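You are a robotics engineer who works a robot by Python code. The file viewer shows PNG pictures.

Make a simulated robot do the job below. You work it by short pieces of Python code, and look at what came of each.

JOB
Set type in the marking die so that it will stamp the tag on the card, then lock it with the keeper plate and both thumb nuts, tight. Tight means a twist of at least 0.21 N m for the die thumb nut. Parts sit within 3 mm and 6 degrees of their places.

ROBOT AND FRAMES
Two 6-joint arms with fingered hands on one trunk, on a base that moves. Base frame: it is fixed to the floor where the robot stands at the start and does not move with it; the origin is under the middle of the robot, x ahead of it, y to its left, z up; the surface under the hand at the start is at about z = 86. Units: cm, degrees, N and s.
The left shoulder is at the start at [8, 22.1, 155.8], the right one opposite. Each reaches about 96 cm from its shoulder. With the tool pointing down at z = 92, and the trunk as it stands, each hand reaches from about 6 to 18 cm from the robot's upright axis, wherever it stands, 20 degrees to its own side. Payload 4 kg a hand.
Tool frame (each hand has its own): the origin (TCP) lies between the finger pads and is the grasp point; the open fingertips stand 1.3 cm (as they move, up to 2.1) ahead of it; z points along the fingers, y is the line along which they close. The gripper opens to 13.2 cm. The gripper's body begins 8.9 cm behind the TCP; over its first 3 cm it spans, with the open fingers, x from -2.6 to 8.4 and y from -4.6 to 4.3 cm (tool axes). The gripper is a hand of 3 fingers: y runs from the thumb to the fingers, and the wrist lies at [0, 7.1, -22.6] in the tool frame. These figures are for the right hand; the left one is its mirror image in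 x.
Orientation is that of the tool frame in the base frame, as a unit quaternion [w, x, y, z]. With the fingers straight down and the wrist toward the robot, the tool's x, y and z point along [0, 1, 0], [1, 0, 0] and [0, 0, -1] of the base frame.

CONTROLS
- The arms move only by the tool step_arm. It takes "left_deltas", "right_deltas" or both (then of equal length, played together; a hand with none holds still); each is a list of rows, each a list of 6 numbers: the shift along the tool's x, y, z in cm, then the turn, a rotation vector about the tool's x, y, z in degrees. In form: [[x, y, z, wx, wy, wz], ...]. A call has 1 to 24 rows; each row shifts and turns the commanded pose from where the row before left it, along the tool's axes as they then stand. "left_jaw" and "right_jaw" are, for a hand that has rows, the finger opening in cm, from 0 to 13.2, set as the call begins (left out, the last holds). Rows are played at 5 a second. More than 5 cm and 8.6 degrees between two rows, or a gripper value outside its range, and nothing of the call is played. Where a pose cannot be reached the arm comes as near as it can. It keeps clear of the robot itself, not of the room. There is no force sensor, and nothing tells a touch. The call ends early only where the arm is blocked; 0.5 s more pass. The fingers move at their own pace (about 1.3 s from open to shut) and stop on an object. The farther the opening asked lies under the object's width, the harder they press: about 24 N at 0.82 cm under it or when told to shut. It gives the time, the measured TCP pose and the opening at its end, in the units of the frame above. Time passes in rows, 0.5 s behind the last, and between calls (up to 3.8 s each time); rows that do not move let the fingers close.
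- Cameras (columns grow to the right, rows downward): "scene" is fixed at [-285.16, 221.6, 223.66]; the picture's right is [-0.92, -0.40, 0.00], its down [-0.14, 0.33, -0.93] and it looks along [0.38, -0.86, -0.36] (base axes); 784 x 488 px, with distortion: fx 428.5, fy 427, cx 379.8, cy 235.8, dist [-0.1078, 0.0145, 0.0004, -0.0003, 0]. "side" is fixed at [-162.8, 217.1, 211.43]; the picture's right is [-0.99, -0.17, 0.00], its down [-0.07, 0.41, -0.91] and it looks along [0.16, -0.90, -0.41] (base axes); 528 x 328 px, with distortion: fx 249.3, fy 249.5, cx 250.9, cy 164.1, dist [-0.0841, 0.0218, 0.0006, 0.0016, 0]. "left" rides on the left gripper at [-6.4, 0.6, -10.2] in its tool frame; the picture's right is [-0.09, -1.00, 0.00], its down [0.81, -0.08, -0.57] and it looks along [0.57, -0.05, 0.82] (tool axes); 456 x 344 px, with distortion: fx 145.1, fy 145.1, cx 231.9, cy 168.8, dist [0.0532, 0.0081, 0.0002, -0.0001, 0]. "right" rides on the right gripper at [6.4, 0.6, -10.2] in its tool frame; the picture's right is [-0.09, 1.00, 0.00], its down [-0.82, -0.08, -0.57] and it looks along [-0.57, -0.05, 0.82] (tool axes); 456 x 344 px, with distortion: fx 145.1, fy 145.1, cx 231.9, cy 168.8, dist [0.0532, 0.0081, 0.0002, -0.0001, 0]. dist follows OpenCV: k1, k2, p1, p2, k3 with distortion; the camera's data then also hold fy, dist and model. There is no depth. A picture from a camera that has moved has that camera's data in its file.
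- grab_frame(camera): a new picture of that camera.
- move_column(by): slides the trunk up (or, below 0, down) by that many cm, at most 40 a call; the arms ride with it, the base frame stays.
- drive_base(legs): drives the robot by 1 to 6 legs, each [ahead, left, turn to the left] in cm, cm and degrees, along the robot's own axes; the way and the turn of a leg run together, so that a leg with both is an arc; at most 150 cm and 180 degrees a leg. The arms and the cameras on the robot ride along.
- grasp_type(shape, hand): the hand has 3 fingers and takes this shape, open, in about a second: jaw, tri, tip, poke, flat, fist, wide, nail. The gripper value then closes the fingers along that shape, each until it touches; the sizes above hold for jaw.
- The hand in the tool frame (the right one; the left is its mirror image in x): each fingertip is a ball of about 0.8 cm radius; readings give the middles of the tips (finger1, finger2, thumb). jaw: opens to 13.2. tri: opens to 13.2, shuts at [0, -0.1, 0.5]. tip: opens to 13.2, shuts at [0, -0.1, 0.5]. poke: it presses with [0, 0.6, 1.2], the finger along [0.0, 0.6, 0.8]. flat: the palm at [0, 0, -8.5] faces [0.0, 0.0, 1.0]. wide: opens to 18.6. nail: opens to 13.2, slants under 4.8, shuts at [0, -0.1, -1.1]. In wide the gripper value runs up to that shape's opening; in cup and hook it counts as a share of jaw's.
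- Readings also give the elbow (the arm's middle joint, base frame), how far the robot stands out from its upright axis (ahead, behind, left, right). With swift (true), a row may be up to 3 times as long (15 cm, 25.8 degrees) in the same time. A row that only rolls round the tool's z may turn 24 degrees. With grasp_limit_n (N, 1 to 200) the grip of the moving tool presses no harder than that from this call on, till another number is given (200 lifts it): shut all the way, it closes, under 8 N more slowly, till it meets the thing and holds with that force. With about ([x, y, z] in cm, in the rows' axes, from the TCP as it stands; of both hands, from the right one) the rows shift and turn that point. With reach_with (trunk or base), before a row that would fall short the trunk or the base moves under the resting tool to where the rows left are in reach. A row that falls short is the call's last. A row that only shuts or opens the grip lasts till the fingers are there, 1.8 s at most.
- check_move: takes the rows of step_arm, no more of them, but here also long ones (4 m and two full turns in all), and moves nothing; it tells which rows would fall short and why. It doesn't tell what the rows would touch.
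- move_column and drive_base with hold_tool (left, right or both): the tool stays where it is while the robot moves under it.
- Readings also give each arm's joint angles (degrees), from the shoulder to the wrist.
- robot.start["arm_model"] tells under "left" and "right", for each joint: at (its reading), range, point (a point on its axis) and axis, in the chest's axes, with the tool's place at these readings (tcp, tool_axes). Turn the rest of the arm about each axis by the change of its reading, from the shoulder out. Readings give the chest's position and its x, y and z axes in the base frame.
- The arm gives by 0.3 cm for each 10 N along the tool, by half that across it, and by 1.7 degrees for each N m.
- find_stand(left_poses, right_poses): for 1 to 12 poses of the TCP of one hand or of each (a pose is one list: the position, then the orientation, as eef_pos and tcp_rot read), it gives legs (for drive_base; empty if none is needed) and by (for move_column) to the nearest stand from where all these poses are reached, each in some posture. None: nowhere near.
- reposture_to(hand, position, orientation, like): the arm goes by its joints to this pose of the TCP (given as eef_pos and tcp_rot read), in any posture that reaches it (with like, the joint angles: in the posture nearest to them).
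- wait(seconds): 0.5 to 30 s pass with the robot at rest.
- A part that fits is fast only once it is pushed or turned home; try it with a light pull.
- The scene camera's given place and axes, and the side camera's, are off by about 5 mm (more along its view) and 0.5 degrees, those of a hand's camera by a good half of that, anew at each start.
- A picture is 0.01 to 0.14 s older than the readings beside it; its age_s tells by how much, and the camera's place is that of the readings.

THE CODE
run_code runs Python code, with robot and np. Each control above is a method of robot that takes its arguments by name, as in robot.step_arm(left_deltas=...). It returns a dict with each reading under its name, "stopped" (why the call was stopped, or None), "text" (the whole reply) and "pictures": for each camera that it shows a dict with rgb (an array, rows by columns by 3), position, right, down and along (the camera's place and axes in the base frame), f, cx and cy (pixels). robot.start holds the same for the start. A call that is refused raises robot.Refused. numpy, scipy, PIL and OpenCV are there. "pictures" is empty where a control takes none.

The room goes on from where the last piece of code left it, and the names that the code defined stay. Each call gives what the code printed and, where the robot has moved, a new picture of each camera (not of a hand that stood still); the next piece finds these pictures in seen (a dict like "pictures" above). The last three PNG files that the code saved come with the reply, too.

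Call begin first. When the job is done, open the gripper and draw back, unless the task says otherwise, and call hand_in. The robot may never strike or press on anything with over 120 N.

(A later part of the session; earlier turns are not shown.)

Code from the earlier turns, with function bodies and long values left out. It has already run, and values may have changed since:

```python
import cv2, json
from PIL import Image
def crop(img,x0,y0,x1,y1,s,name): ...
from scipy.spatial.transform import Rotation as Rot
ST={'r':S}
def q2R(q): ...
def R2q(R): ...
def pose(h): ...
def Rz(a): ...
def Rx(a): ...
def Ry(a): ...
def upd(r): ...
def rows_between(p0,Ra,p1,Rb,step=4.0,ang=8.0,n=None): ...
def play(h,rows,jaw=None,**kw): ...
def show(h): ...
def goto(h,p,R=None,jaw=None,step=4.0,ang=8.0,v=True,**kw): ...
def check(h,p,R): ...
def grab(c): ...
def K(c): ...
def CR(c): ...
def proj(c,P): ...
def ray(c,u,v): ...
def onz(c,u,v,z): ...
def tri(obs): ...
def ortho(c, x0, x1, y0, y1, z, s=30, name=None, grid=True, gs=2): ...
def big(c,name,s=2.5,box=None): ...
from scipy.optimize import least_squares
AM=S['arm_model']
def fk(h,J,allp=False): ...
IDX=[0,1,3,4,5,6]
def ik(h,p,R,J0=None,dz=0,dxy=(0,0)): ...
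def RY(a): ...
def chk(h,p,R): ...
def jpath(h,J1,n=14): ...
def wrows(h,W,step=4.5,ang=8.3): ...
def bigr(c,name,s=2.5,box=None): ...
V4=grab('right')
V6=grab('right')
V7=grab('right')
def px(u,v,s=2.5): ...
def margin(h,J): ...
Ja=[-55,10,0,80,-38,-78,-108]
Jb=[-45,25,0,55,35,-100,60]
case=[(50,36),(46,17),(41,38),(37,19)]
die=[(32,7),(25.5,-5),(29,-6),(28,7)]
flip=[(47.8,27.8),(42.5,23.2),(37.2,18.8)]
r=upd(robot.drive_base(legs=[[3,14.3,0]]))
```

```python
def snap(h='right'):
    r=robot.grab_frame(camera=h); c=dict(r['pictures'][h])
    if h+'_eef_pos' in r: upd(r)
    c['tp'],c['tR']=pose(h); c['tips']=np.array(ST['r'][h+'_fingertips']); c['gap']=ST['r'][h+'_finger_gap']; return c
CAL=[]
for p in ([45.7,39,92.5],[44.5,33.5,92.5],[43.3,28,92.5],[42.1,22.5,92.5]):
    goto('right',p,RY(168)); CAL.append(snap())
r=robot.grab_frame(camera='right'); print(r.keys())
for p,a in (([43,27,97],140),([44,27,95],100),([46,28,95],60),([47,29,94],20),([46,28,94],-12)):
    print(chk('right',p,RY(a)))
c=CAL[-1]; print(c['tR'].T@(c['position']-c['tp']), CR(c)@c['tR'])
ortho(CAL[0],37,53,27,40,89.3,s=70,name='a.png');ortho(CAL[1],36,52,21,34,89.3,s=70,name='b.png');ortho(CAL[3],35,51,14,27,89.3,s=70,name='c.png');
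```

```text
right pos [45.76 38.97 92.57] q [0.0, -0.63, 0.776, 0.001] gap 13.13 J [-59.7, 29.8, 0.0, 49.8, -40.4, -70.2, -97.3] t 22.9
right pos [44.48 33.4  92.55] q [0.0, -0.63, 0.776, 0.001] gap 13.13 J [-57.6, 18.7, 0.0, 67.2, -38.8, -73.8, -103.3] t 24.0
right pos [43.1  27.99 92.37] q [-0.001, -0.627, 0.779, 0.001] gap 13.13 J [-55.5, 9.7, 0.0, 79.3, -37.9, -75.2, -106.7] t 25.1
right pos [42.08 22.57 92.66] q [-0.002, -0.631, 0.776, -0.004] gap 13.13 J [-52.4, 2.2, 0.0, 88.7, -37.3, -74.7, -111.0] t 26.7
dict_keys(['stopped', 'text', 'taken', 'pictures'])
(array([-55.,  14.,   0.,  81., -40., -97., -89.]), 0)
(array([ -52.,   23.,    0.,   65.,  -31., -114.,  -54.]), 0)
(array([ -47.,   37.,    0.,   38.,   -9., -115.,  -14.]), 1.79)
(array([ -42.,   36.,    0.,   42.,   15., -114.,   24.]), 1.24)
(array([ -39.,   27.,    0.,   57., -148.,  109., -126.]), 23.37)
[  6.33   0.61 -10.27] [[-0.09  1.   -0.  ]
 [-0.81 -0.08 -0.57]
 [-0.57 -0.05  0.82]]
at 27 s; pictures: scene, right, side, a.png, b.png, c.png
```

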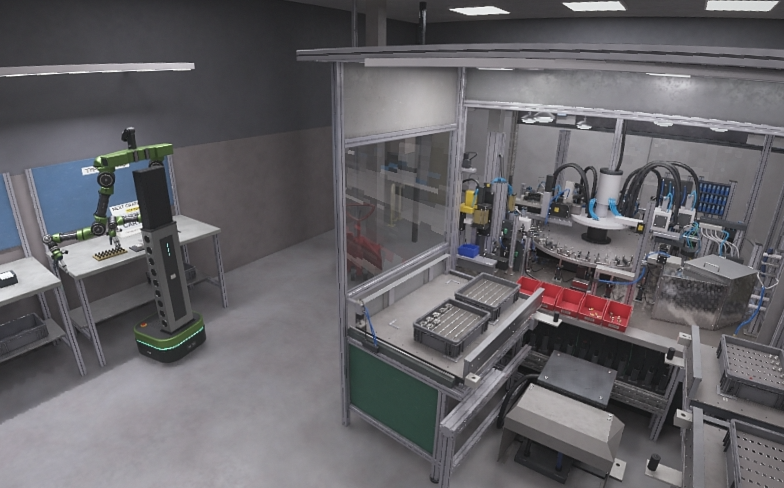

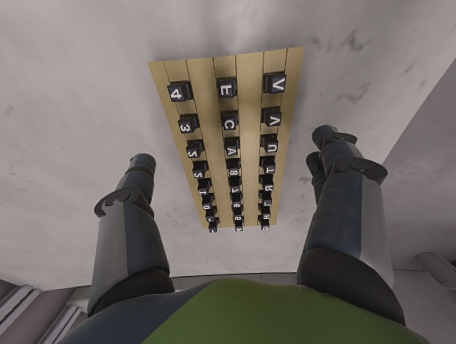

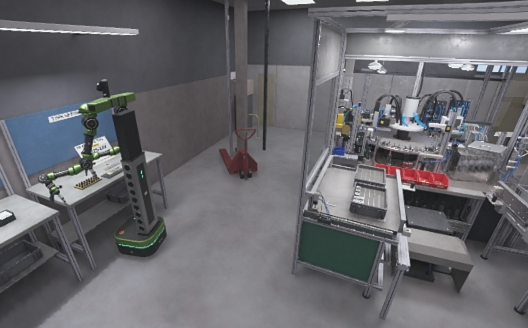

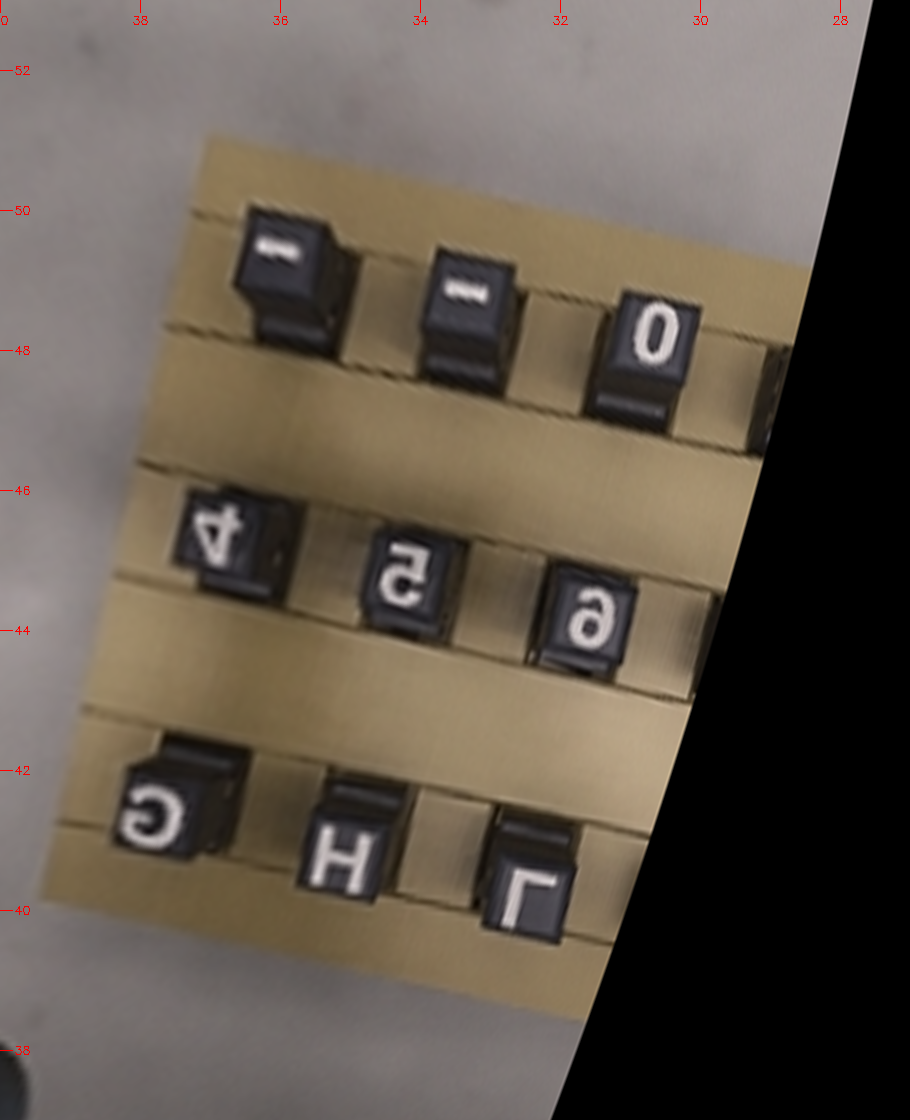

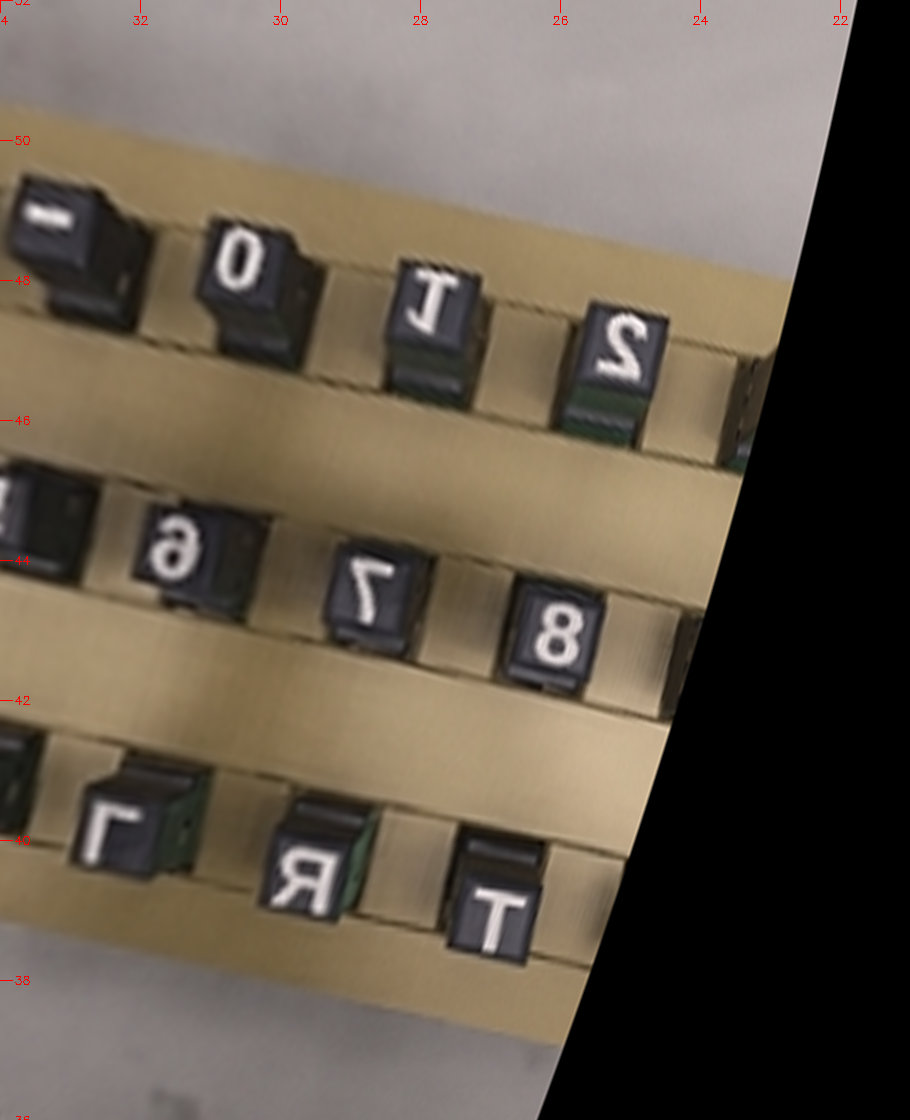

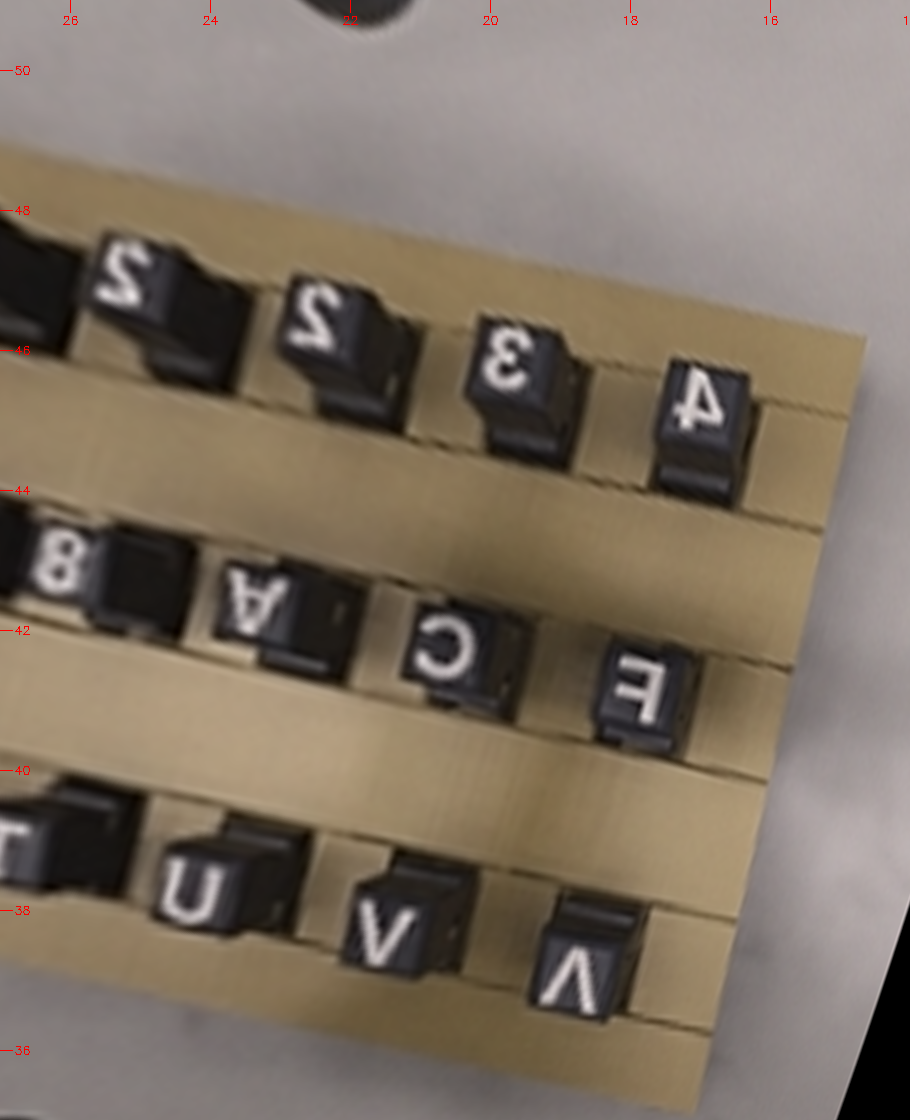

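```python
def tipsz(h,W):
    T=np.array(ST['r'][h+'_fingertips'])
    return min((P+T@R.T)[:,2].min()-0.8 for P,R in W)
def goj(h,p,R,J0=None,n=12,minz=90.5,v=True):
    J1,e=ik(h,p,R,J0)
    if e>0.1: print('no ik',J1,e); return False
    W=jpath(h,J1,n); W[-1]=(np.array(p,float),R)
    z=tipsz(h,W)
    if z<minz: print('too low',z); return False
    play(h,wrows(h,W))
    if v: show(h)
    return True
goto('right',[43,27,97],RY(140)); CAL.append(snap())
goto('right',[44,27,94.5],RY(100)); CAL.append(snap())
for p,a in (([46,28,93],-12),([44,28,94],-35)):
    if not goj('right',p,RY(a),Jb): break
    CAL.append(snap())
big(CAL[-1],'a.png')
```

```text
right pos [42.97 26.99 97.12] q [0.003, -0.421, 0.907, 0.001] gap 13.13 J [-55.6, 13.1, 0.0, 82.7, -40.5, -97.9, -88.9] t 28.1
right pos [44.05 27.06 94.49] q [0.0, -0.087, 0.996, 0.001] gap 13.13 J [-52.3, 22.5, 0.0, 64.6, -31.1, -113.0, -53.3] t 29.6
too low 89.58905889299956
at 30 s; pictures: scene, right, side, a.png
```

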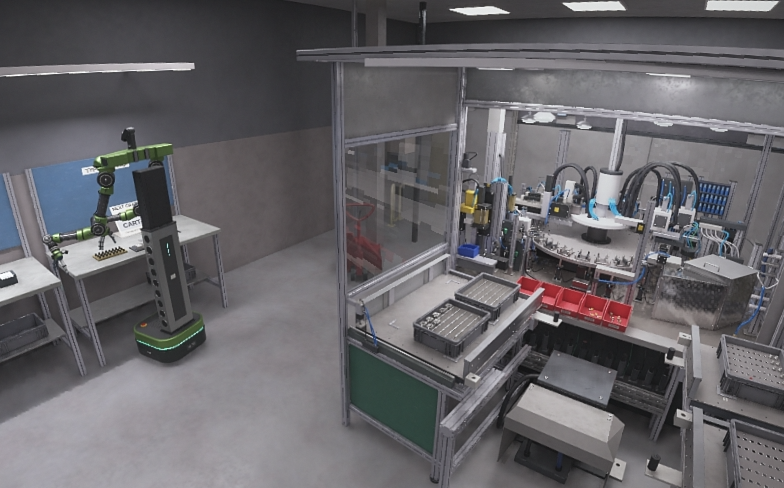

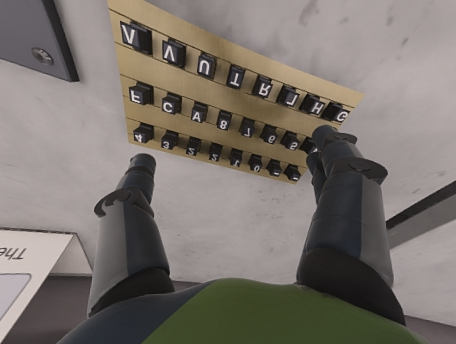

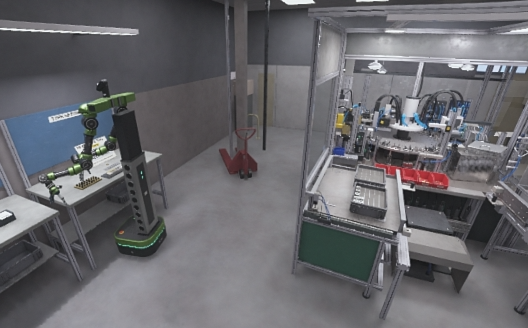

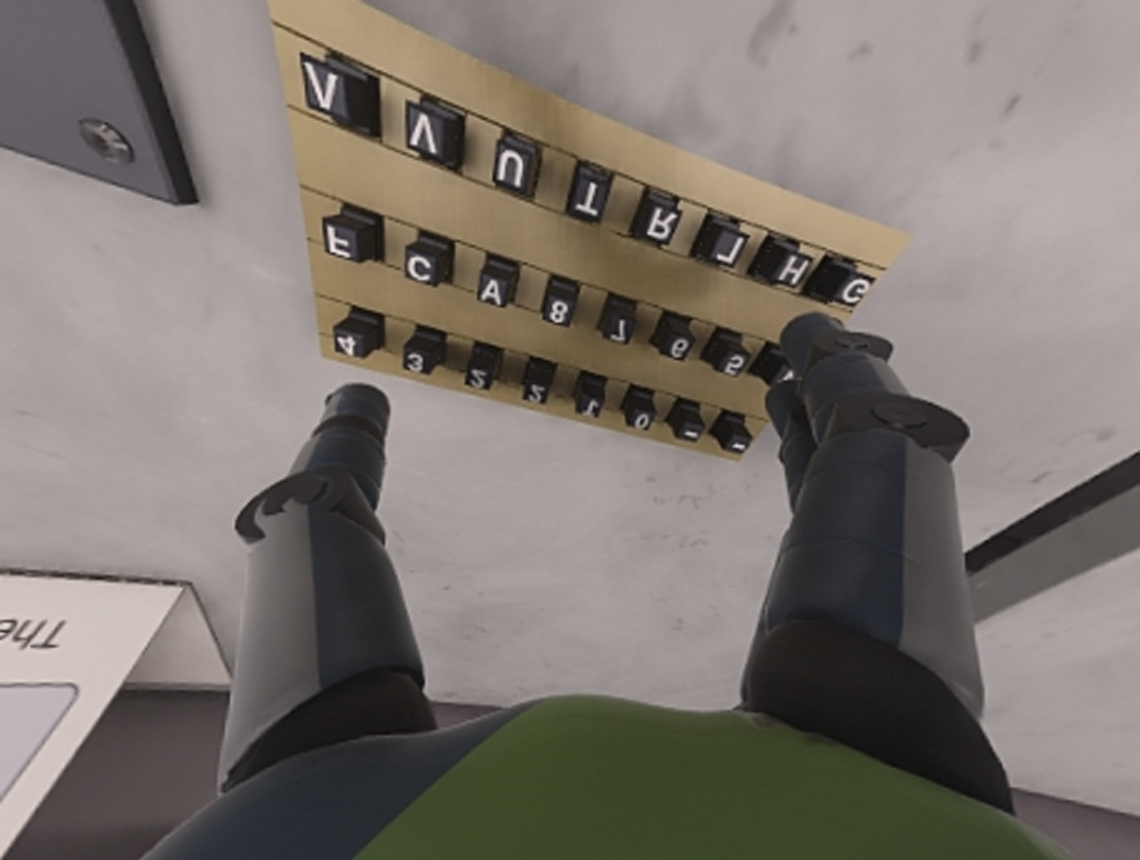

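```python
def sweep(p,a0=100,a1=-12,dz=0):
    J=[-50,30,0,50,-30,-110,-50]; out=[]
    for a in np.linspace(a0,a1,8):
        J,e=ik('right',p,RY(a),J,dz); out.append((int(J[3]),int(J[5]),e))
    return out
for p in ([47,29,92.5],[48,30,93],[49,31,93.5],[50,32,94],[50,33,95],[52,33,96]):
    print(p,sweep(p))
```

```text
[47, 29, 92.5] [(47, -105, 0.0), (41, -109, 0.0), (36, -111, 0.0), (33, -112, 0.0), (33, -112, 0.0), (36, -111, 0.0), (42, -108, 0.0), (48, -104, 0.0)]
[48, 30, 93] [(42, -103, 0.0), (35, -107, 0.0), (27, -108, 0.0), (22, -107, 0.0), (22, -107, 0.0), (28, -108, 0.0), (36, -106, 0.0), (43, -103, 0.0)]
[49, 31, 93.5] [(36, -102, 0.0), (26, -103, 0.0), (12, -101, 0.2), (12, -102, 0.5), (12, -102, 0.48), (12, -100, 0.14), (2, -91, 0.28), (2, -87, 1.19)]
[50, 32, 94] [(28, -99, 0.0), (12, -97, 0.32), (12, -101, 0.93), (12, -102, 1.23), (12, -102, 1.21), (12, -100, 0.87), (12, -97, 0.22), (2, -86, 0.47)]
[50, 33, 95] [(27, -99, 0.0), (12, -98, 0.4), (12, -102, 1.01), (12, -103, 1.3), (12, -103, 1.27), (12, -101, 0.9), (12, -97, 0.24), (2, -87, 0.48)]
[52, 33, 96] [(16, -95, 0.0), (12, -98, 0.88), (12, -102, 1.52), (12, -104, 1.85), (12, -104, 1.84), (12, -102, 1.5), (12, -98, 0.85), (6, -90, 0.0)]
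at 30 s; pictures: none, as the robot has not moved
```

```python
goto('right',[47.5,29.5,93.3],RY(100))
goto('right',[47.5,29.5,93.3],RY(45)); CAL.append(snap())
goto('right',[47.5,29.5,93.3],RY(-12)); CAL.append(snap())
goto('right',[43,24,93],RY(-12)); CAL.append(snap())
goto('right',[44,28,96],RY(-45)); CAL.append(snap())
big(CAL[-2],'a.png')
```

```text
right pos [47.55 29.32 92.97] q [-0.001, -0.088, 0.996, -0.001] gap 13.13 J [-50.8, 31.6, 0.0, 47.7, -30.3, -105.8, -50.6] t 30.6
right pos [47.63 29.58 93.45] q [0.001, 0.382, 0.924, -0.001] gap 13.13 J [-45.1, 39.7, 0.0, 34.0, 0.1, -113.6, 0.2] t 32.8
right pos [47.3  29.6  93.19] q [-0.001, 0.778, 0.628, -0.001] gap 13.13 J [-39.1, 30.8, 0.0, 49.2, 31.5, -105.3, 52.8] t 34.9
right pos [42.94 23.72 93.13] q [-0.001, 0.777, 0.63, 0.0] gap 13.13 J [-37.2, 16.8, 0.0, 70.7, 32.0, -112.5, 55.1] t 35.8
right pos [44.09 28.24 95.75] q [0.001, 0.923, 0.384, 0.0] gap 13.13 J [-38.5, 16.3, 0.0, 76.0, 39.9, -95.9, 86.3] t 37.4
at 37 s; pictures: scene, right, side, a.png
```

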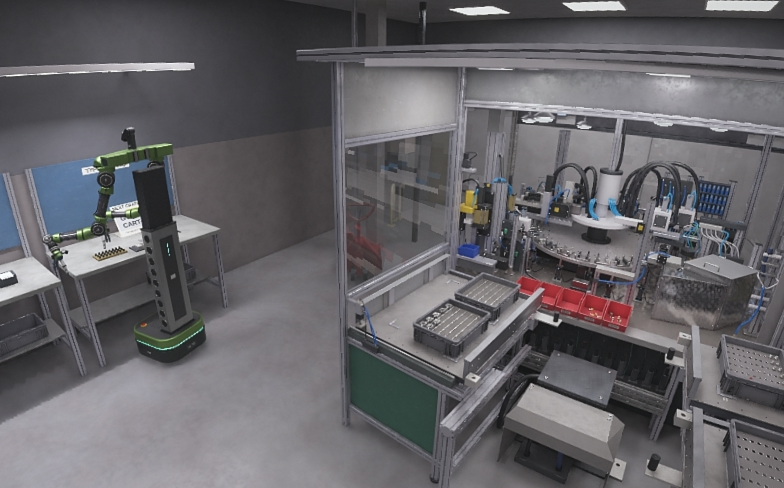

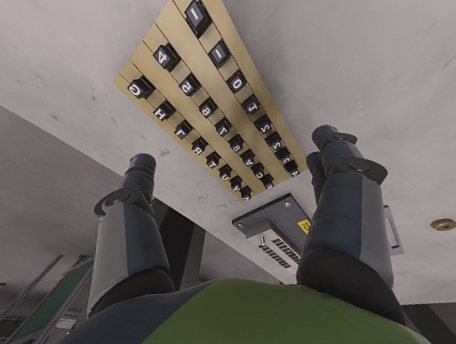

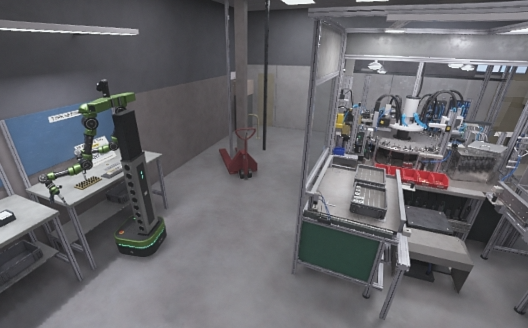

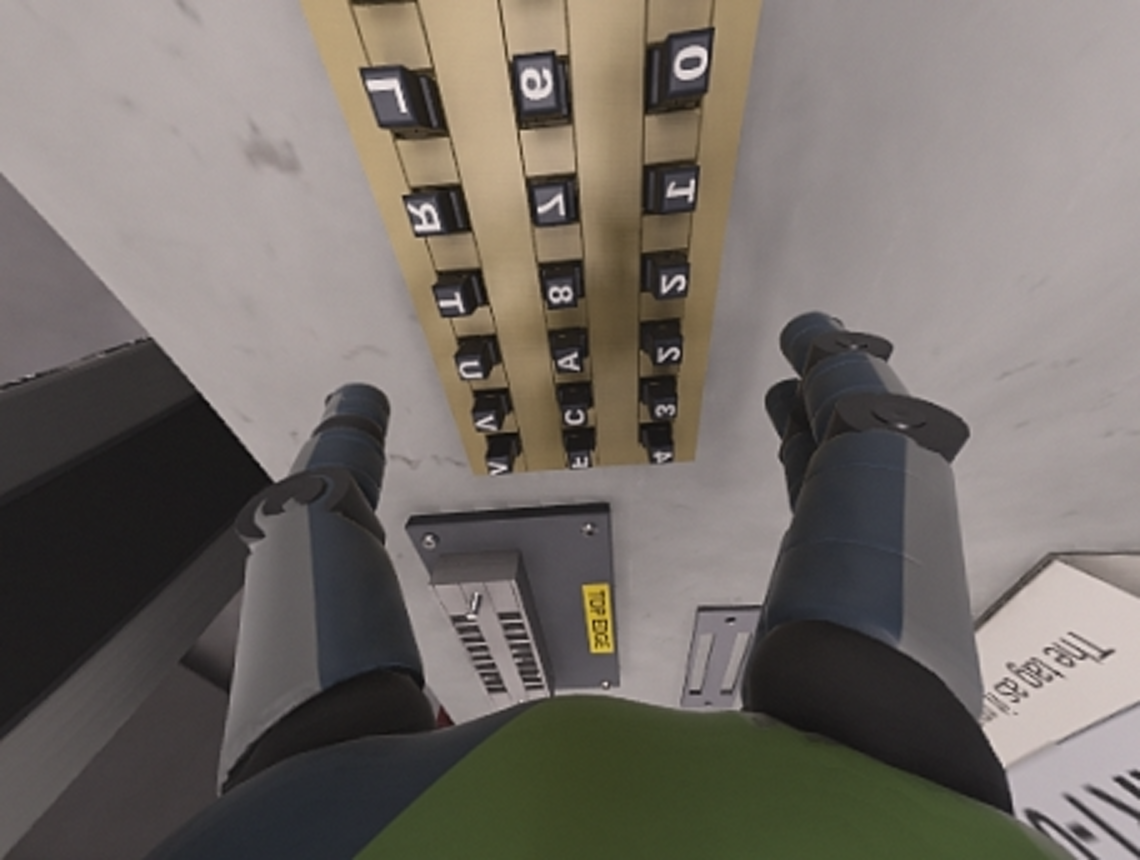

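```python
for c in CAL: print(c['tR'].T@(c['position']-c['tp']), c['tp'])
GL=['--012234','45678ACF','GHLRTUVV']
ua=np.array([np.cos(np.radians(-12.5)),np.sin(np.radians(-12.5)),0]); va=np.array([-ua[1],ua[0],0])
SP0={}
for i in range(3):
    for j in range(8): SP0[i,j]=np.array([45.38,36.9,89.3])+ua*4.15*(1-i)-va*2.77*j
def patch(c,P,half=0.7,s=40,ua=ua,va=va):
    t=(np.arange(int(2*half*s))+.5)/s-half
    A,B=np.meshgrid(-t,-t,indexing='ij')
    X=P+A[...,None]*ua+B[...,None]*va
    uv=proj(c,X).astype(np.float32)
    return cv2.remap(c['rgb'],uv[...,0],uv[...,1],cv2.INTER_CUBIC),X,uv
def glyph(c,P):
    P=np.array(P,float)
    for it in range(3):
        im,X,uv=patch(c,P,0.62)
        if uv[...,0].min()<1 or uv[...,0].max()>454 or uv[...,1].min()<1 or uv[...,1].max()>342: return None
        g=im.astype(float)[...,2]; 
        w=np.clip((g-115)/60,0,1)*((im[...,0].astype(float)-g)<22)
        if w.sum()<60: return None
        P=(X*w[...,None]).sum((0,1))/w.sum()
    if (w[0].sum()+w[-1].sum()+w[:,0].sum()+w[:,-1].sum())>4: return None
    return P
OBS=[]
for k,c in enumerate(CAL):
    n=0
    for key,P in SP0.items():
        d=P-c['position']; 
        if -d[2]/np.linalg.norm(d)<0.68: continue
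        Q=glyph(c,P)
        if Q is not None and np.linalg.norm(Q-P)<0.6: OBS.append((k,key,proj(c,Q))); n+=1
    print(k,n)
```

```text
[  6.36   0.68 -10.08] [45.76 38.97 92.57]
[  6.42   0.59 -10.4 ] [44.48 33.4  92.55]
[  6.52   0.56 -10.31] [43.1  27.99 92.37]
[  6.33   0.61 -10.27] [42.08 22.57 92.66]
[  6.25   0.49 -10.23] [42.97 26.99 97.12]
[  6.34   0.7  -10.11] [44.05 27.06 94.49]
[  6.43   0.6  -10.2 ] [47.63 29.58 93.45]
[  6.36   0.63 -10.18] [47.3  29.6  93.19]
[  6.48   0.57 -10.12] [42.94 23.72 93.13]
[  6.35   0.69 -10.22] [44.09 28.24 95.75]
0 9
1 15
2 18
3 15
4 20
5 20
6 18
7 17
8 15
9 20
at 37 s; pictures: none, as the robot has not moved
```

```python
keys=sorted(SP0); kid={k:i for i,k in enumerate(keys)}
Rc_nom=np.mean([CR(c)@c['tR'] for c in CAL],0); Rc_nom=Rot.from_matrix(Rc_nom).as_matrix() # cam<-tool
tc_nom=np.array([6.4,0.6,-10.2])
print(Rc_nom,np.mean([c['tR'].T@(c['position']-c['tp']) for c in CAL],0))
def withpose(c,pos,M):
    d=dict(c); d['position']=pos; d['right'],d['down'],d['along']=M; return d
def corr(c,he,dv=None,src='cam'):
    if src=='cam': M=CR(c); pos=c['position']
    else: M=Rc_nom@c['tR'].T; pos=c['tp']+c['tR']@tc_nom
    pos=pos+M.T@he[:3]; M=Rot.from_rotvec(np.radians(he[3:6])).as_matrix()@M
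    if dv is not None:
        pos=pos+dv[:3]; M=M@Rot.from_rotvec(np.radians(dv[3:])).as_matrix().T
    return withpose(c,pos,M)
def ba(src,sp=None,sr=None):
    nv=len(CAL)
    def f(x):
        he=x[:6]; P=x[6:78].reshape(24,3); out=[]
        cs=[corr(c,he,x[78+6*k:84+6*k] if sp else None,src) for k,c in enumerate(CAL)]
        for k in range(nv):
            o=[(kid[key],uv) for kk,key,uv in OBS if kk==k]
            out.append((proj(cs[k],P[[a for a,b in o]])-np.array([b for a,b in o])).ravel()/0.25)
        out.append(he[:3]/0.3); out.append(he[3:]/0.4)
        if sp: out.append((x[78:].reshape(-1,6)/np.array([sp]*3+[sr]*3)).ravel())
        return np.concatenate(out)
    x0=np.r_[np.zeros(6),np.array([SP0[k] for k in keys]).ravel(),np.zeros(6*nv if sp else 0)]
    s=least_squares(f,x0,loss='soft_l1')
    print(src,'rms px',np.sqrt(np.mean(s.fun[:2*len(OBS)]**2))*.25,'med',np.median(abs(s.fun[:2*len(OBS)]))*.25,'he',s.x[:6])
    return s.x
xa=ba('cam'); xb=ba('tcp'); xc=ba('cam',0.1,0.2); print(xc[78:].reshape(-1,6)); print(xc[6:78].reshape(24,3))
```

```text
[[-0.09  1.    0.  ]
 [-0.81 -0.08 -0.57]
 [-0.57 -0.05  0.82]] [  6.38   0.61 -10.21]
cam rms px 0.4916917346546605 med 0.24937598956078944 he [-0.04  0.45 -0.08 -0.58 -0.6  -0.03]
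tcp rms px 0.6130042773409572 med 0.3501647353814832 he [ 0.07  0.08  0.05  0.21 -0.29  0.03]
cam rms px 0.14480318179480256 med 0.06595443462296657 he [-0.02  0.13  0.08  0.1  -0.48 -0.11]
[[-0.   -0.04  0.11 -0.01  0.05 -0.05]
 [ 0.02  0.03 -0.11 -0.   -0.01  0.03]
 [-0.01  0.08 -0.01  0.04  0.1  -0.  ]
 [ 0.06  0.01 -0.11 -0.01 -0.    0.06]
 [-0.12 -0.04  0.04 -0.1   0.03  0.  ]
 [ 0.01  0.01 -0.03 -0.01 -0.1  -0.  ]
 [ 0.   -0.   -0.01 -0.03 -0.    0.  ]
 [ 0.03 -0.03  0.08  0.   -0.07  0.  ]
 [-0.06 -0.01  0.02  0.03  0.02  0.06]
 [ 0.03  0.02  0.01 -0.04  0.04 -0.08]]
[[49.4  36.21 89.36]
 [48.81 33.5  89.34]
 [48.2  30.77 89.34]
 [47.64 28.07 89.35]
 [46.97 25.36 89.36]
 [46.38 22.64 89.35]
 [45.81 19.95 89.35]
 [45.19 17.23 89.41]
 [45.32 37.08 89.31]
 [44.73 34.38 89.36]
 [44.11 31.66 89.33]
 [43.61 28.95 89.34]
 [42.93 26.24 89.36]
 [42.36 23.51 89.35]
 [41.72 20.76 89.39]
 [41.19 17.99 89.36]
 [41.22 38.   89.3 ]
 [40.66 35.28 89.35]
 [40.19 32.67 89.36]
 [39.48 29.8  89.34]
 [38.98 27.11 89.36]
 [38.24 24.42 89.32]
 [37.69 21.69 89.34]
 [37.05 18.98 89.32]]
at 37 s; pictures: none, as the robot has not moved
```

```python
HE=xc[:6].copy(); SP={k:xc[6:78].reshape(24,3)[kid[k]].copy() for k in keys}
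def cam2tcp(c):   # c: corrected camera -> tool pose
    M=Rot.from_rotvec(np.radians(HE[3:6])).as_matrix().T@CR(c)
    pos=c['position']-M.T@HE[:3]; R=M.T@Rc_nom
    return pos-R@tc_nom,R
def tcp2cam(c,p,R):
    d=dict(c); d['tp'],d['tR']=np.array(p,float),R; return corr(d,HE,None,'tcp')
def loc(c,pts=None,v=False):
    c1=corr(c,HE); o=[]
    for key,P in (pts or SP).items():
        d=P-c1['position']
        if -d[2]/np.linalg.norm(d)<0.66: continue
        Q=glyph(c1,P)
        if Q is not None and np.linalg.norm(Q-P)<0.4: o.append((P,proj(c1,Q)))
    Ps=np.array([a for a,b in o]); U=np.array([b for a,b in o])
    def f(x): return np.r_[(proj(corr(c,HE,x),Ps)-U).ravel()/.15,x[:3]/.1,x[3:]/.08]
    s=least_squares(f,np.zeros(6),loss='soft_l1')
    if v: print(len(o),s.x)
    return corr(c,HE,s.x)
for k,c in enumerate(CAL):
    p,R=cam2tcp(corr(c,HE,xc[78+6*k:84+6*k])); print(k,p,c['tp']-p,cam2tcp(corr(c,HE))[0]-p,np.degrees(Rot.from_matrix(c['tR']@R.T).as_rotvec()))
CMD={'right':cam2tcp(loc(CAL[-1]))}
def mv(p,R=None,jaw=None,h='right',step=4.0,ang=8.0,n=None,pad=0,**kw):
    p0,Ra=CMD[h]
    if R is None: R=Ra
    p=np.array(p,float)
    r=play(h,rows_between(p0,Ra,p,R,step,ang,n)+[[0.]*6]*pad,jaw,**kw)
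    CMD[h]=(p,R)
    pm,Rm=pose(h); e=np.linalg.norm(pm-p); ea=np.degrees(np.linalg.norm(Rot.from_matrix(Rm@R.T).as_rotvec()))
    if e>0.5 or ea>1.5: print('!! off',pm-p,ea,ST['r'][h+'_joint angles'])
    return r
def rep():
    c=snap(); p,R=cam2tcp(loc(c)); print('cmd',CMD['right'][0],'vis err',p-CMD['right'][0],np.degrees(Rot.from_matrix(R@CMD['right'][1].T).as_rotvec()),'read err',c['tp']-CMD['right'][0]); return c
mv([47.5,29.5,93.3],RY(-12)); rep()
mv([47.5,29.5,93.3],RY(100)); rep()
for p in ([44,28,93],[42,22,93],[44,28,93],[44,28,93],[44.1,28,93],[44.1,28.1,93],[44.1,28.1,92.9],[46,36,93],[44,28,93]):
    mv(p,RY(167.5)); rep()
```

```text
0 [45.69 38.98 92.55] [ 0.07 -0.01  0.02] [ 0.    0.04 -0.1 ] [ 0.05 -0.01  0.01]
1 [44.5  33.4  92.63] [-0.02 -0.   -0.08] [-0.02 -0.03  0.11] [ 0.03 -0.06 -0.02]
2 [43.07 27.95 92.46] [ 0.03  0.04 -0.09] [ 0.03 -0.08  0.01] [-0.04 -0.14 -0.03]
3 [42.12 22.66 92.62] [-0.04 -0.09  0.04] [-0.06 -0.01  0.11] [-0.04 -0.11 -0.06]
4 [43.04 26.97 97.19] [-0.07  0.02 -0.07] [ 0.13  0.06 -0.03] [0.11 0.02 0.09]
5 [44.12 27.16 94.39] [-0.07 -0.1   0.1 ] [-0.02 -0.01  0.02] [ 0.11  0.13 -0.02]
6 [47.61 29.59 93.44] [ 0.02 -0.01  0.01] [-0.    0.01  0.01] [0.01 0.01 0.05]
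7 [47.36 29.51 93.25] [-0.06  0.09 -0.06] [-0.04  0.03 -0.07] [ 0.04  0.01 -0.07]
8 [42.86 23.8  93.08] [ 0.08 -0.08  0.05] [ 0.06  0.01 -0.02] [0.01 0.03 0.11]
9 [44.16 28.16 95.78] [-0.07  0.08 -0.03] [-0.02 -0.02 -0.01] [-0.03 -0.02 -0.07]
cmd [47.5 29.5 93.3] vis err [ 0.01 -0.03  0.12] [ 0.06 -0.12 -0.22] read err [-0.07  0.03  0.07]
cmd [47.5 29.5 93.3] vis err [-0.11 -0.    0.13] [-0.15 -0.07 -0.04] read err [-0.12  0.01  0.1 ]
cmd [44. 28. 93.] vis err [-0.01 -0.13  0.17] [ 0.06 -0.21 -0.08] read err [ 0.13 -0.15  0.12]
cmd [42. 22. 93.] vis err [ 0.02 -0.27  0.14] [ 0.16 -0.16 -0.07] read err [ 0.09 -0.35  0.2 ]
cmd [44. 28. 93.] vis err [-0.13 -0.02  0.12] [-0.03 -0.18 -0.16] read err [-0.13  0.    0.17]
cmd [44. 28. 93.] vis err [-0.11  0.02  0.08] [ 0.01 -0.18 -0.15] read err [-0.05  0.04 -0.04]
cmd [44.1 28.  93. ] vis err [-0.04  0.09  0.08] [ 0.06 -0.21 -0.13] read err [-0.01  0.06  0.13]
cmd [44.1 28.1 93. ] vis err [-0.06  0.08  0.1 ] [ 0.07 -0.19 -0.15] read err [0.   0.05 0.17]
cmd [44.1 28.1 92.9] vis err [-0.04  0.07  0.14] [ 0.17 -0.17 -0.15] read err [ 0.06 -0.02  0.15]
cmd [46. 36. 93.] vis err [ 0.   -0.05  0.04] [-0.06 -0.17 -0.22] read err [ 0.09 -0.16 -0.02]
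cmd [44. 28. 93.] vis err [-0.02 -0.06  0.05] [ 0.11 -0.12 -0.15] read err [ 0.04 -0.13 -0.01]
at 51 s; pictures: scene, right, side
```

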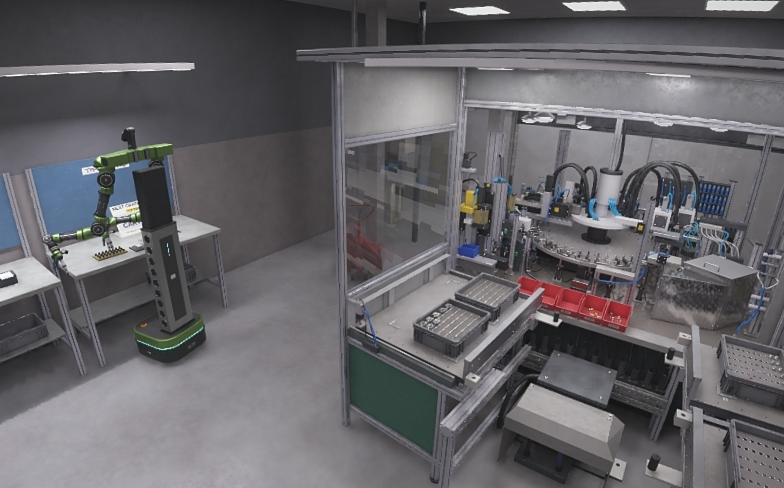

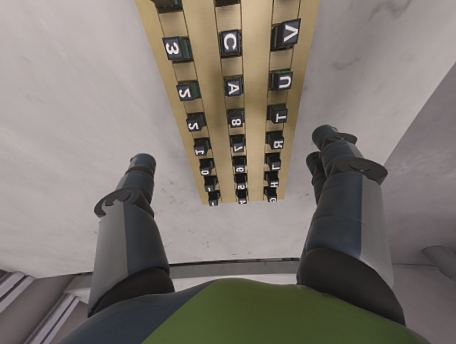

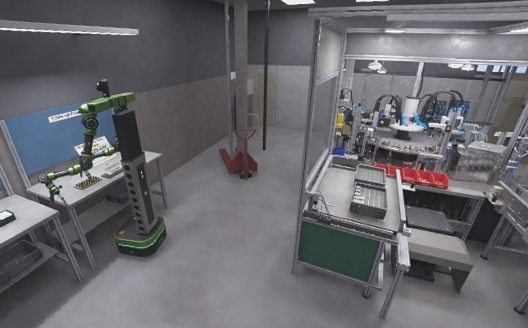

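```python
mv([40,10,95],RY(167.5))
ims=[]
for sh in ('tip','tri','nail'):
    upd(robot.grasp_type(shape=sh,hand='right'))
    for g in (3.0,1.2):
        play('right',[[0.]*6]*6,jaw=g); c=snap(); print(sh,g,c['gap'],c['tips'].tolist(),c['tp'])
        ims.append(cv2.resize(c['rgb'][90:290,130:340],None,fx=2,fy=2,interpolation=cv2.INTER_CUBIC))
Image.fromarray(np.vstack([np.hstack(ims[0::2]),np.hstack(ims[1::2])])).save('a.png')
```

```text
!! off [-0.13  0.05  0.59] 0.380151091835483 [-40.4, -14.5, 0.0, 110.0, -32.9, -71.7, -122.9]
tip 3.0 3.11 [[1.19, 2.31, 0.51], [-1.2, 2.27, 0.51], [0.0, -2.44, 0.31]] [39.86 10.08 95.59]
tip 1.2 1.17 [[1.13, 1.37, 0.5], [-1.19, 1.44, 0.56], [-0.04, -1.53, 0.46]] [39.86 10.08 95.59]
tri 3.0 2.77 [[1.2, 2.3, 0.47], [-1.16, 2.3, 0.49], [-0.05, -2.28, 0.51]] [39.86 10.08 95.59]
tri 1.2 1.04 [[1.3, 1.41, 0.6], [-1.12, 1.33, 0.55], [-0.05, -1.44, 0.46]] [39.86 10.08 95.59]
nail 3.0 3.03 [[1.11, 2.3, -1.1], [-1.21, 2.3, -1.11], [0.02, -2.39, -1.22]] [39.86 10.08 95.59]
nail 1.2 1.23 [[1.2, 1.37, -1.06], [-1.27, 1.44, -1.01], [0.0, -1.46, -1.21]] [39.86 10.08 95.59]
at 71 s; pictures: scene, right, side, a.png
```

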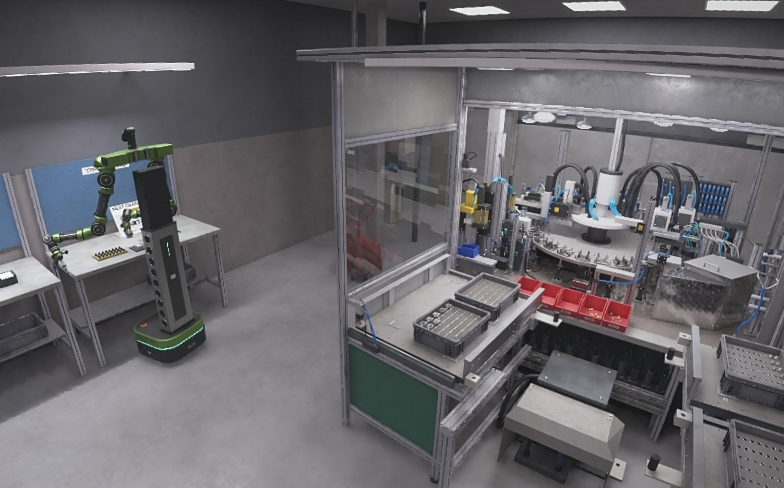

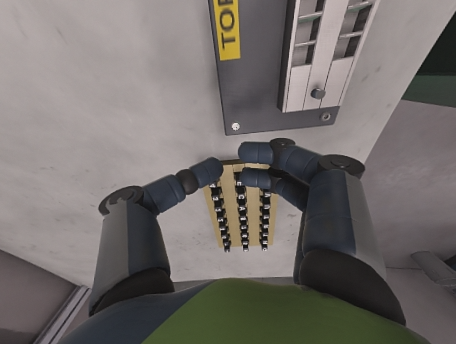

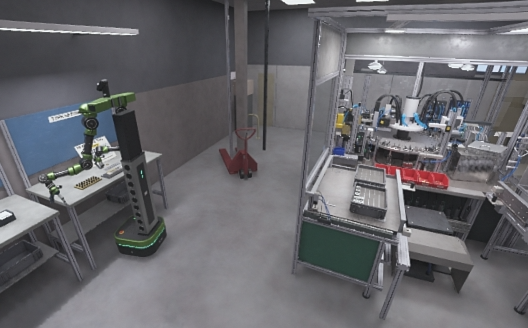

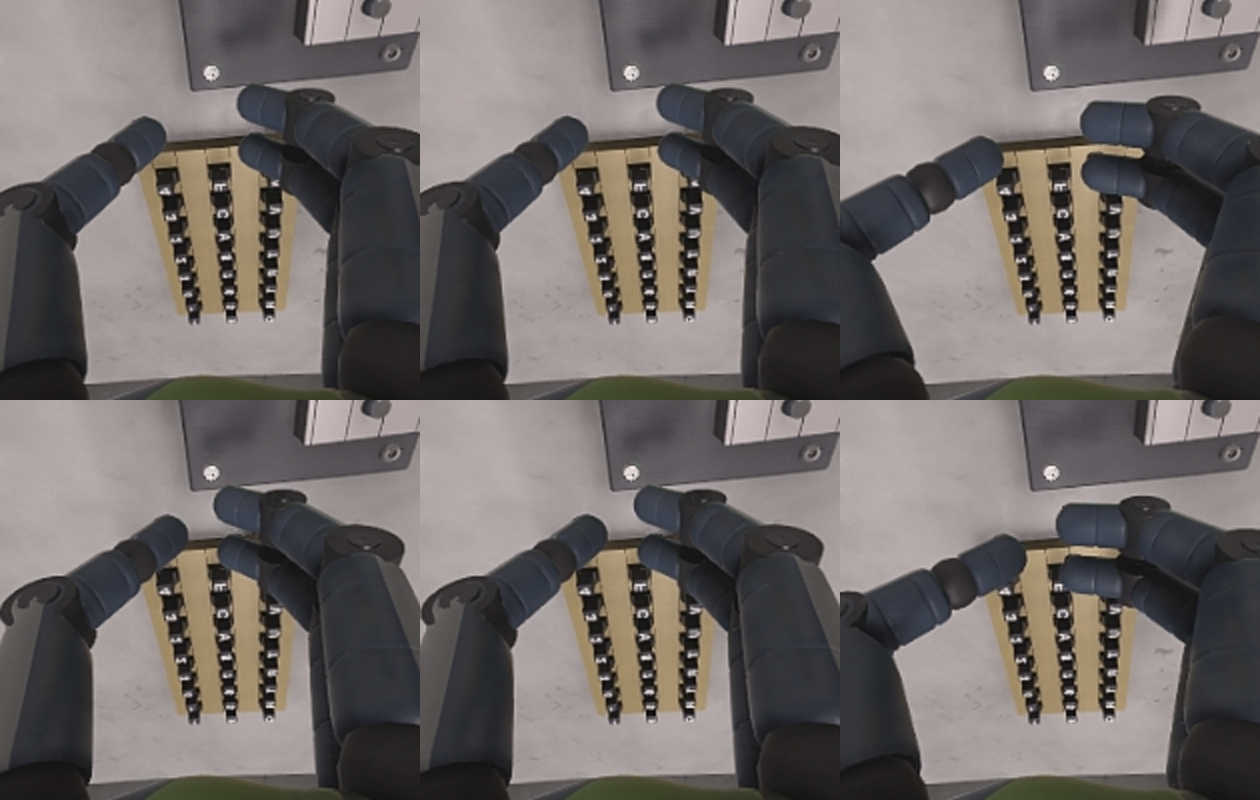

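```python
print(ST['r']['text'])
CALC=[corr(c,HE,xc[78+6*k:84+6*k]) for k,c in enumerate(CAL)]
A=np.array([[1,1-i,-j] for i,j in keys]); Pm=np.array([SP[k] for k in keys])
co=np.linalg.lstsq(A,Pm,rcond=None)[0]; print(co, np.linalg.norm(co[1]),np.linalg.norm(co[2]),np.degrees(np.arctan2(co[1,1],co[1,0])),np.degrees(np.arctan2(-co[2,0],co[2,1])))
GRID={k:np.array([1,1-k[0],-k[1]])@co for k in keys}
TH=-12.55
ua=Rz(TH)[:,0]; va=Rz(TH)[:,1]; ez=np.array([0,0,1.])
def boxl(C,a,b,z0,z1,u=None,v=None,vert=True):
    u=ua if u is None else u; v=va if v is None else v
    C=np.array([C[0],C[1],0.]); L=[]
    cs=[C+u*a/2*s+v*b/2*t for s,t in ((1,1),(1,-1),(-1,-1),(-1,1))]
    for i in range(4):
        for z in {z0,z1}: L.append((cs[i]+ez*z,cs[(i+1)%4]+ez*z))
        if vert and z0!=z1: L.append((cs[i]+ez*z0,cs[i]+ez*z1))
    return L
def over(c,P,half=22,s=9,lines=(),col=(0,255,0),pts=()):
    u,v=proj(c,np.array(P,float)); u0=int(u)-half; v0=int(v)-half
    M=np.array([[s,0,(-u0+.5)*s-.5],[0,s,(-v0+.5)*s-.5]],float)
    im=cv2.warpAffine(c['rgb'],M,(2*half*s,2*half*s),flags=cv2.INTER_CUBIC)
    im=(255*(im/255.)**0.7).astype(np.uint8)
    for a,b in lines:
        q=proj(c,np.linspace(a,b,8))@M[:,:2].T+M[:,2]
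        cv2.polylines(im,[np.round(q*16).astype(np.int32)],False,col,1,cv2.LINE_AA,4)
    for a in pts:
        q=proj(c,np.array(a,float))@M[:,:2].T+M[:,2]; cv2.circle(im,(int(q[0]),int(q[1])),3,(255,0,0),-1)
    return im
def tile(ims,n,name):
    ims=list(ims)
    while len(ims)%n: ims.append(np.zeros_like(ims[0]))
    Image.fromarray(np.vstack([np.hstack(ims[i:i+n]) for i in range(0,len(ims),n)])).save(name)
sel=[(0,(0,2)),(0,(2,0)),(5,(2,7)),(8,(2,2)),(3,(0,6)),(9,(0,0))]
tile([over(CALC[k],GRID[key]-ez) for k,key in sel],3,'a.png')
tile([over(CALC[k],GRID[key]-ez,lines=boxl(GRID[key],1.2,1.2,88.2,89.3)+boxl(GRID[key],1.6,1.2,87.2,88.2)) for k,key in sel],3,'b.png')
```

```text
clock: 70.9
left_eef_pos: [31.22, 74.34, 94.2]
left_tcp_rot: [0.0, 0.707, 0.707, -0.002]
left_finger_gap: 13.22
left_shape: jaw
left_fingertips: [[-1.18, 7.36, 0.53], [1.15, 7.39, 0.49], [0.04, -7.45, 0.44]]
left_joint angles: [53.7, 12.8, 0.0, 78.0, -34.3, -113.1, -61.2]
left_elbow: [18.32, 46.6, 120.15]
right_eef_pos: [39.86, 10.08, 95.59]
right_tcp_rot: [0.002, -0.624, 0.781, -0.001]
right_finger_gap: 1.23
right_shape: nail
right_fingertips: [[1.2, 1.37, -1.06], [-1.27, 1.44, -1.01], [0.0, -1.46, -1.21]]
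right_joint angles: [-40.5, -14.4, 0.0, 110.0, -33.0, -71.8, -122.8]
right_elbow: [6.44, -10.97, 118.7]
right joints allow a turn about the tool's z of: [70.0, -30.0]
trunk travel left (down, up): [-81.1, 2.9]
robot x, y, heading: [2.86, 15.09, 0.3]
stands out: [44.3, 29.0, 64.9, 32.8]
chest position: [3.23, 14.95, 155.73]
chest axes: [[1.0, 0.0012, -0.0013], [-0.0012, 1.0, -0.0011], [0.0013, 0.0011, 1.0]]
[[45.34 37.11 89.34]
 [ 4.06 -0.89  0.01]
 [ 0.6   2.72 -0.  ]] 4.151577175575867 2.7841460046418622 -12.361194709078665 -12.411194568998111
at 71 s; pictures: a.png, b.png
```

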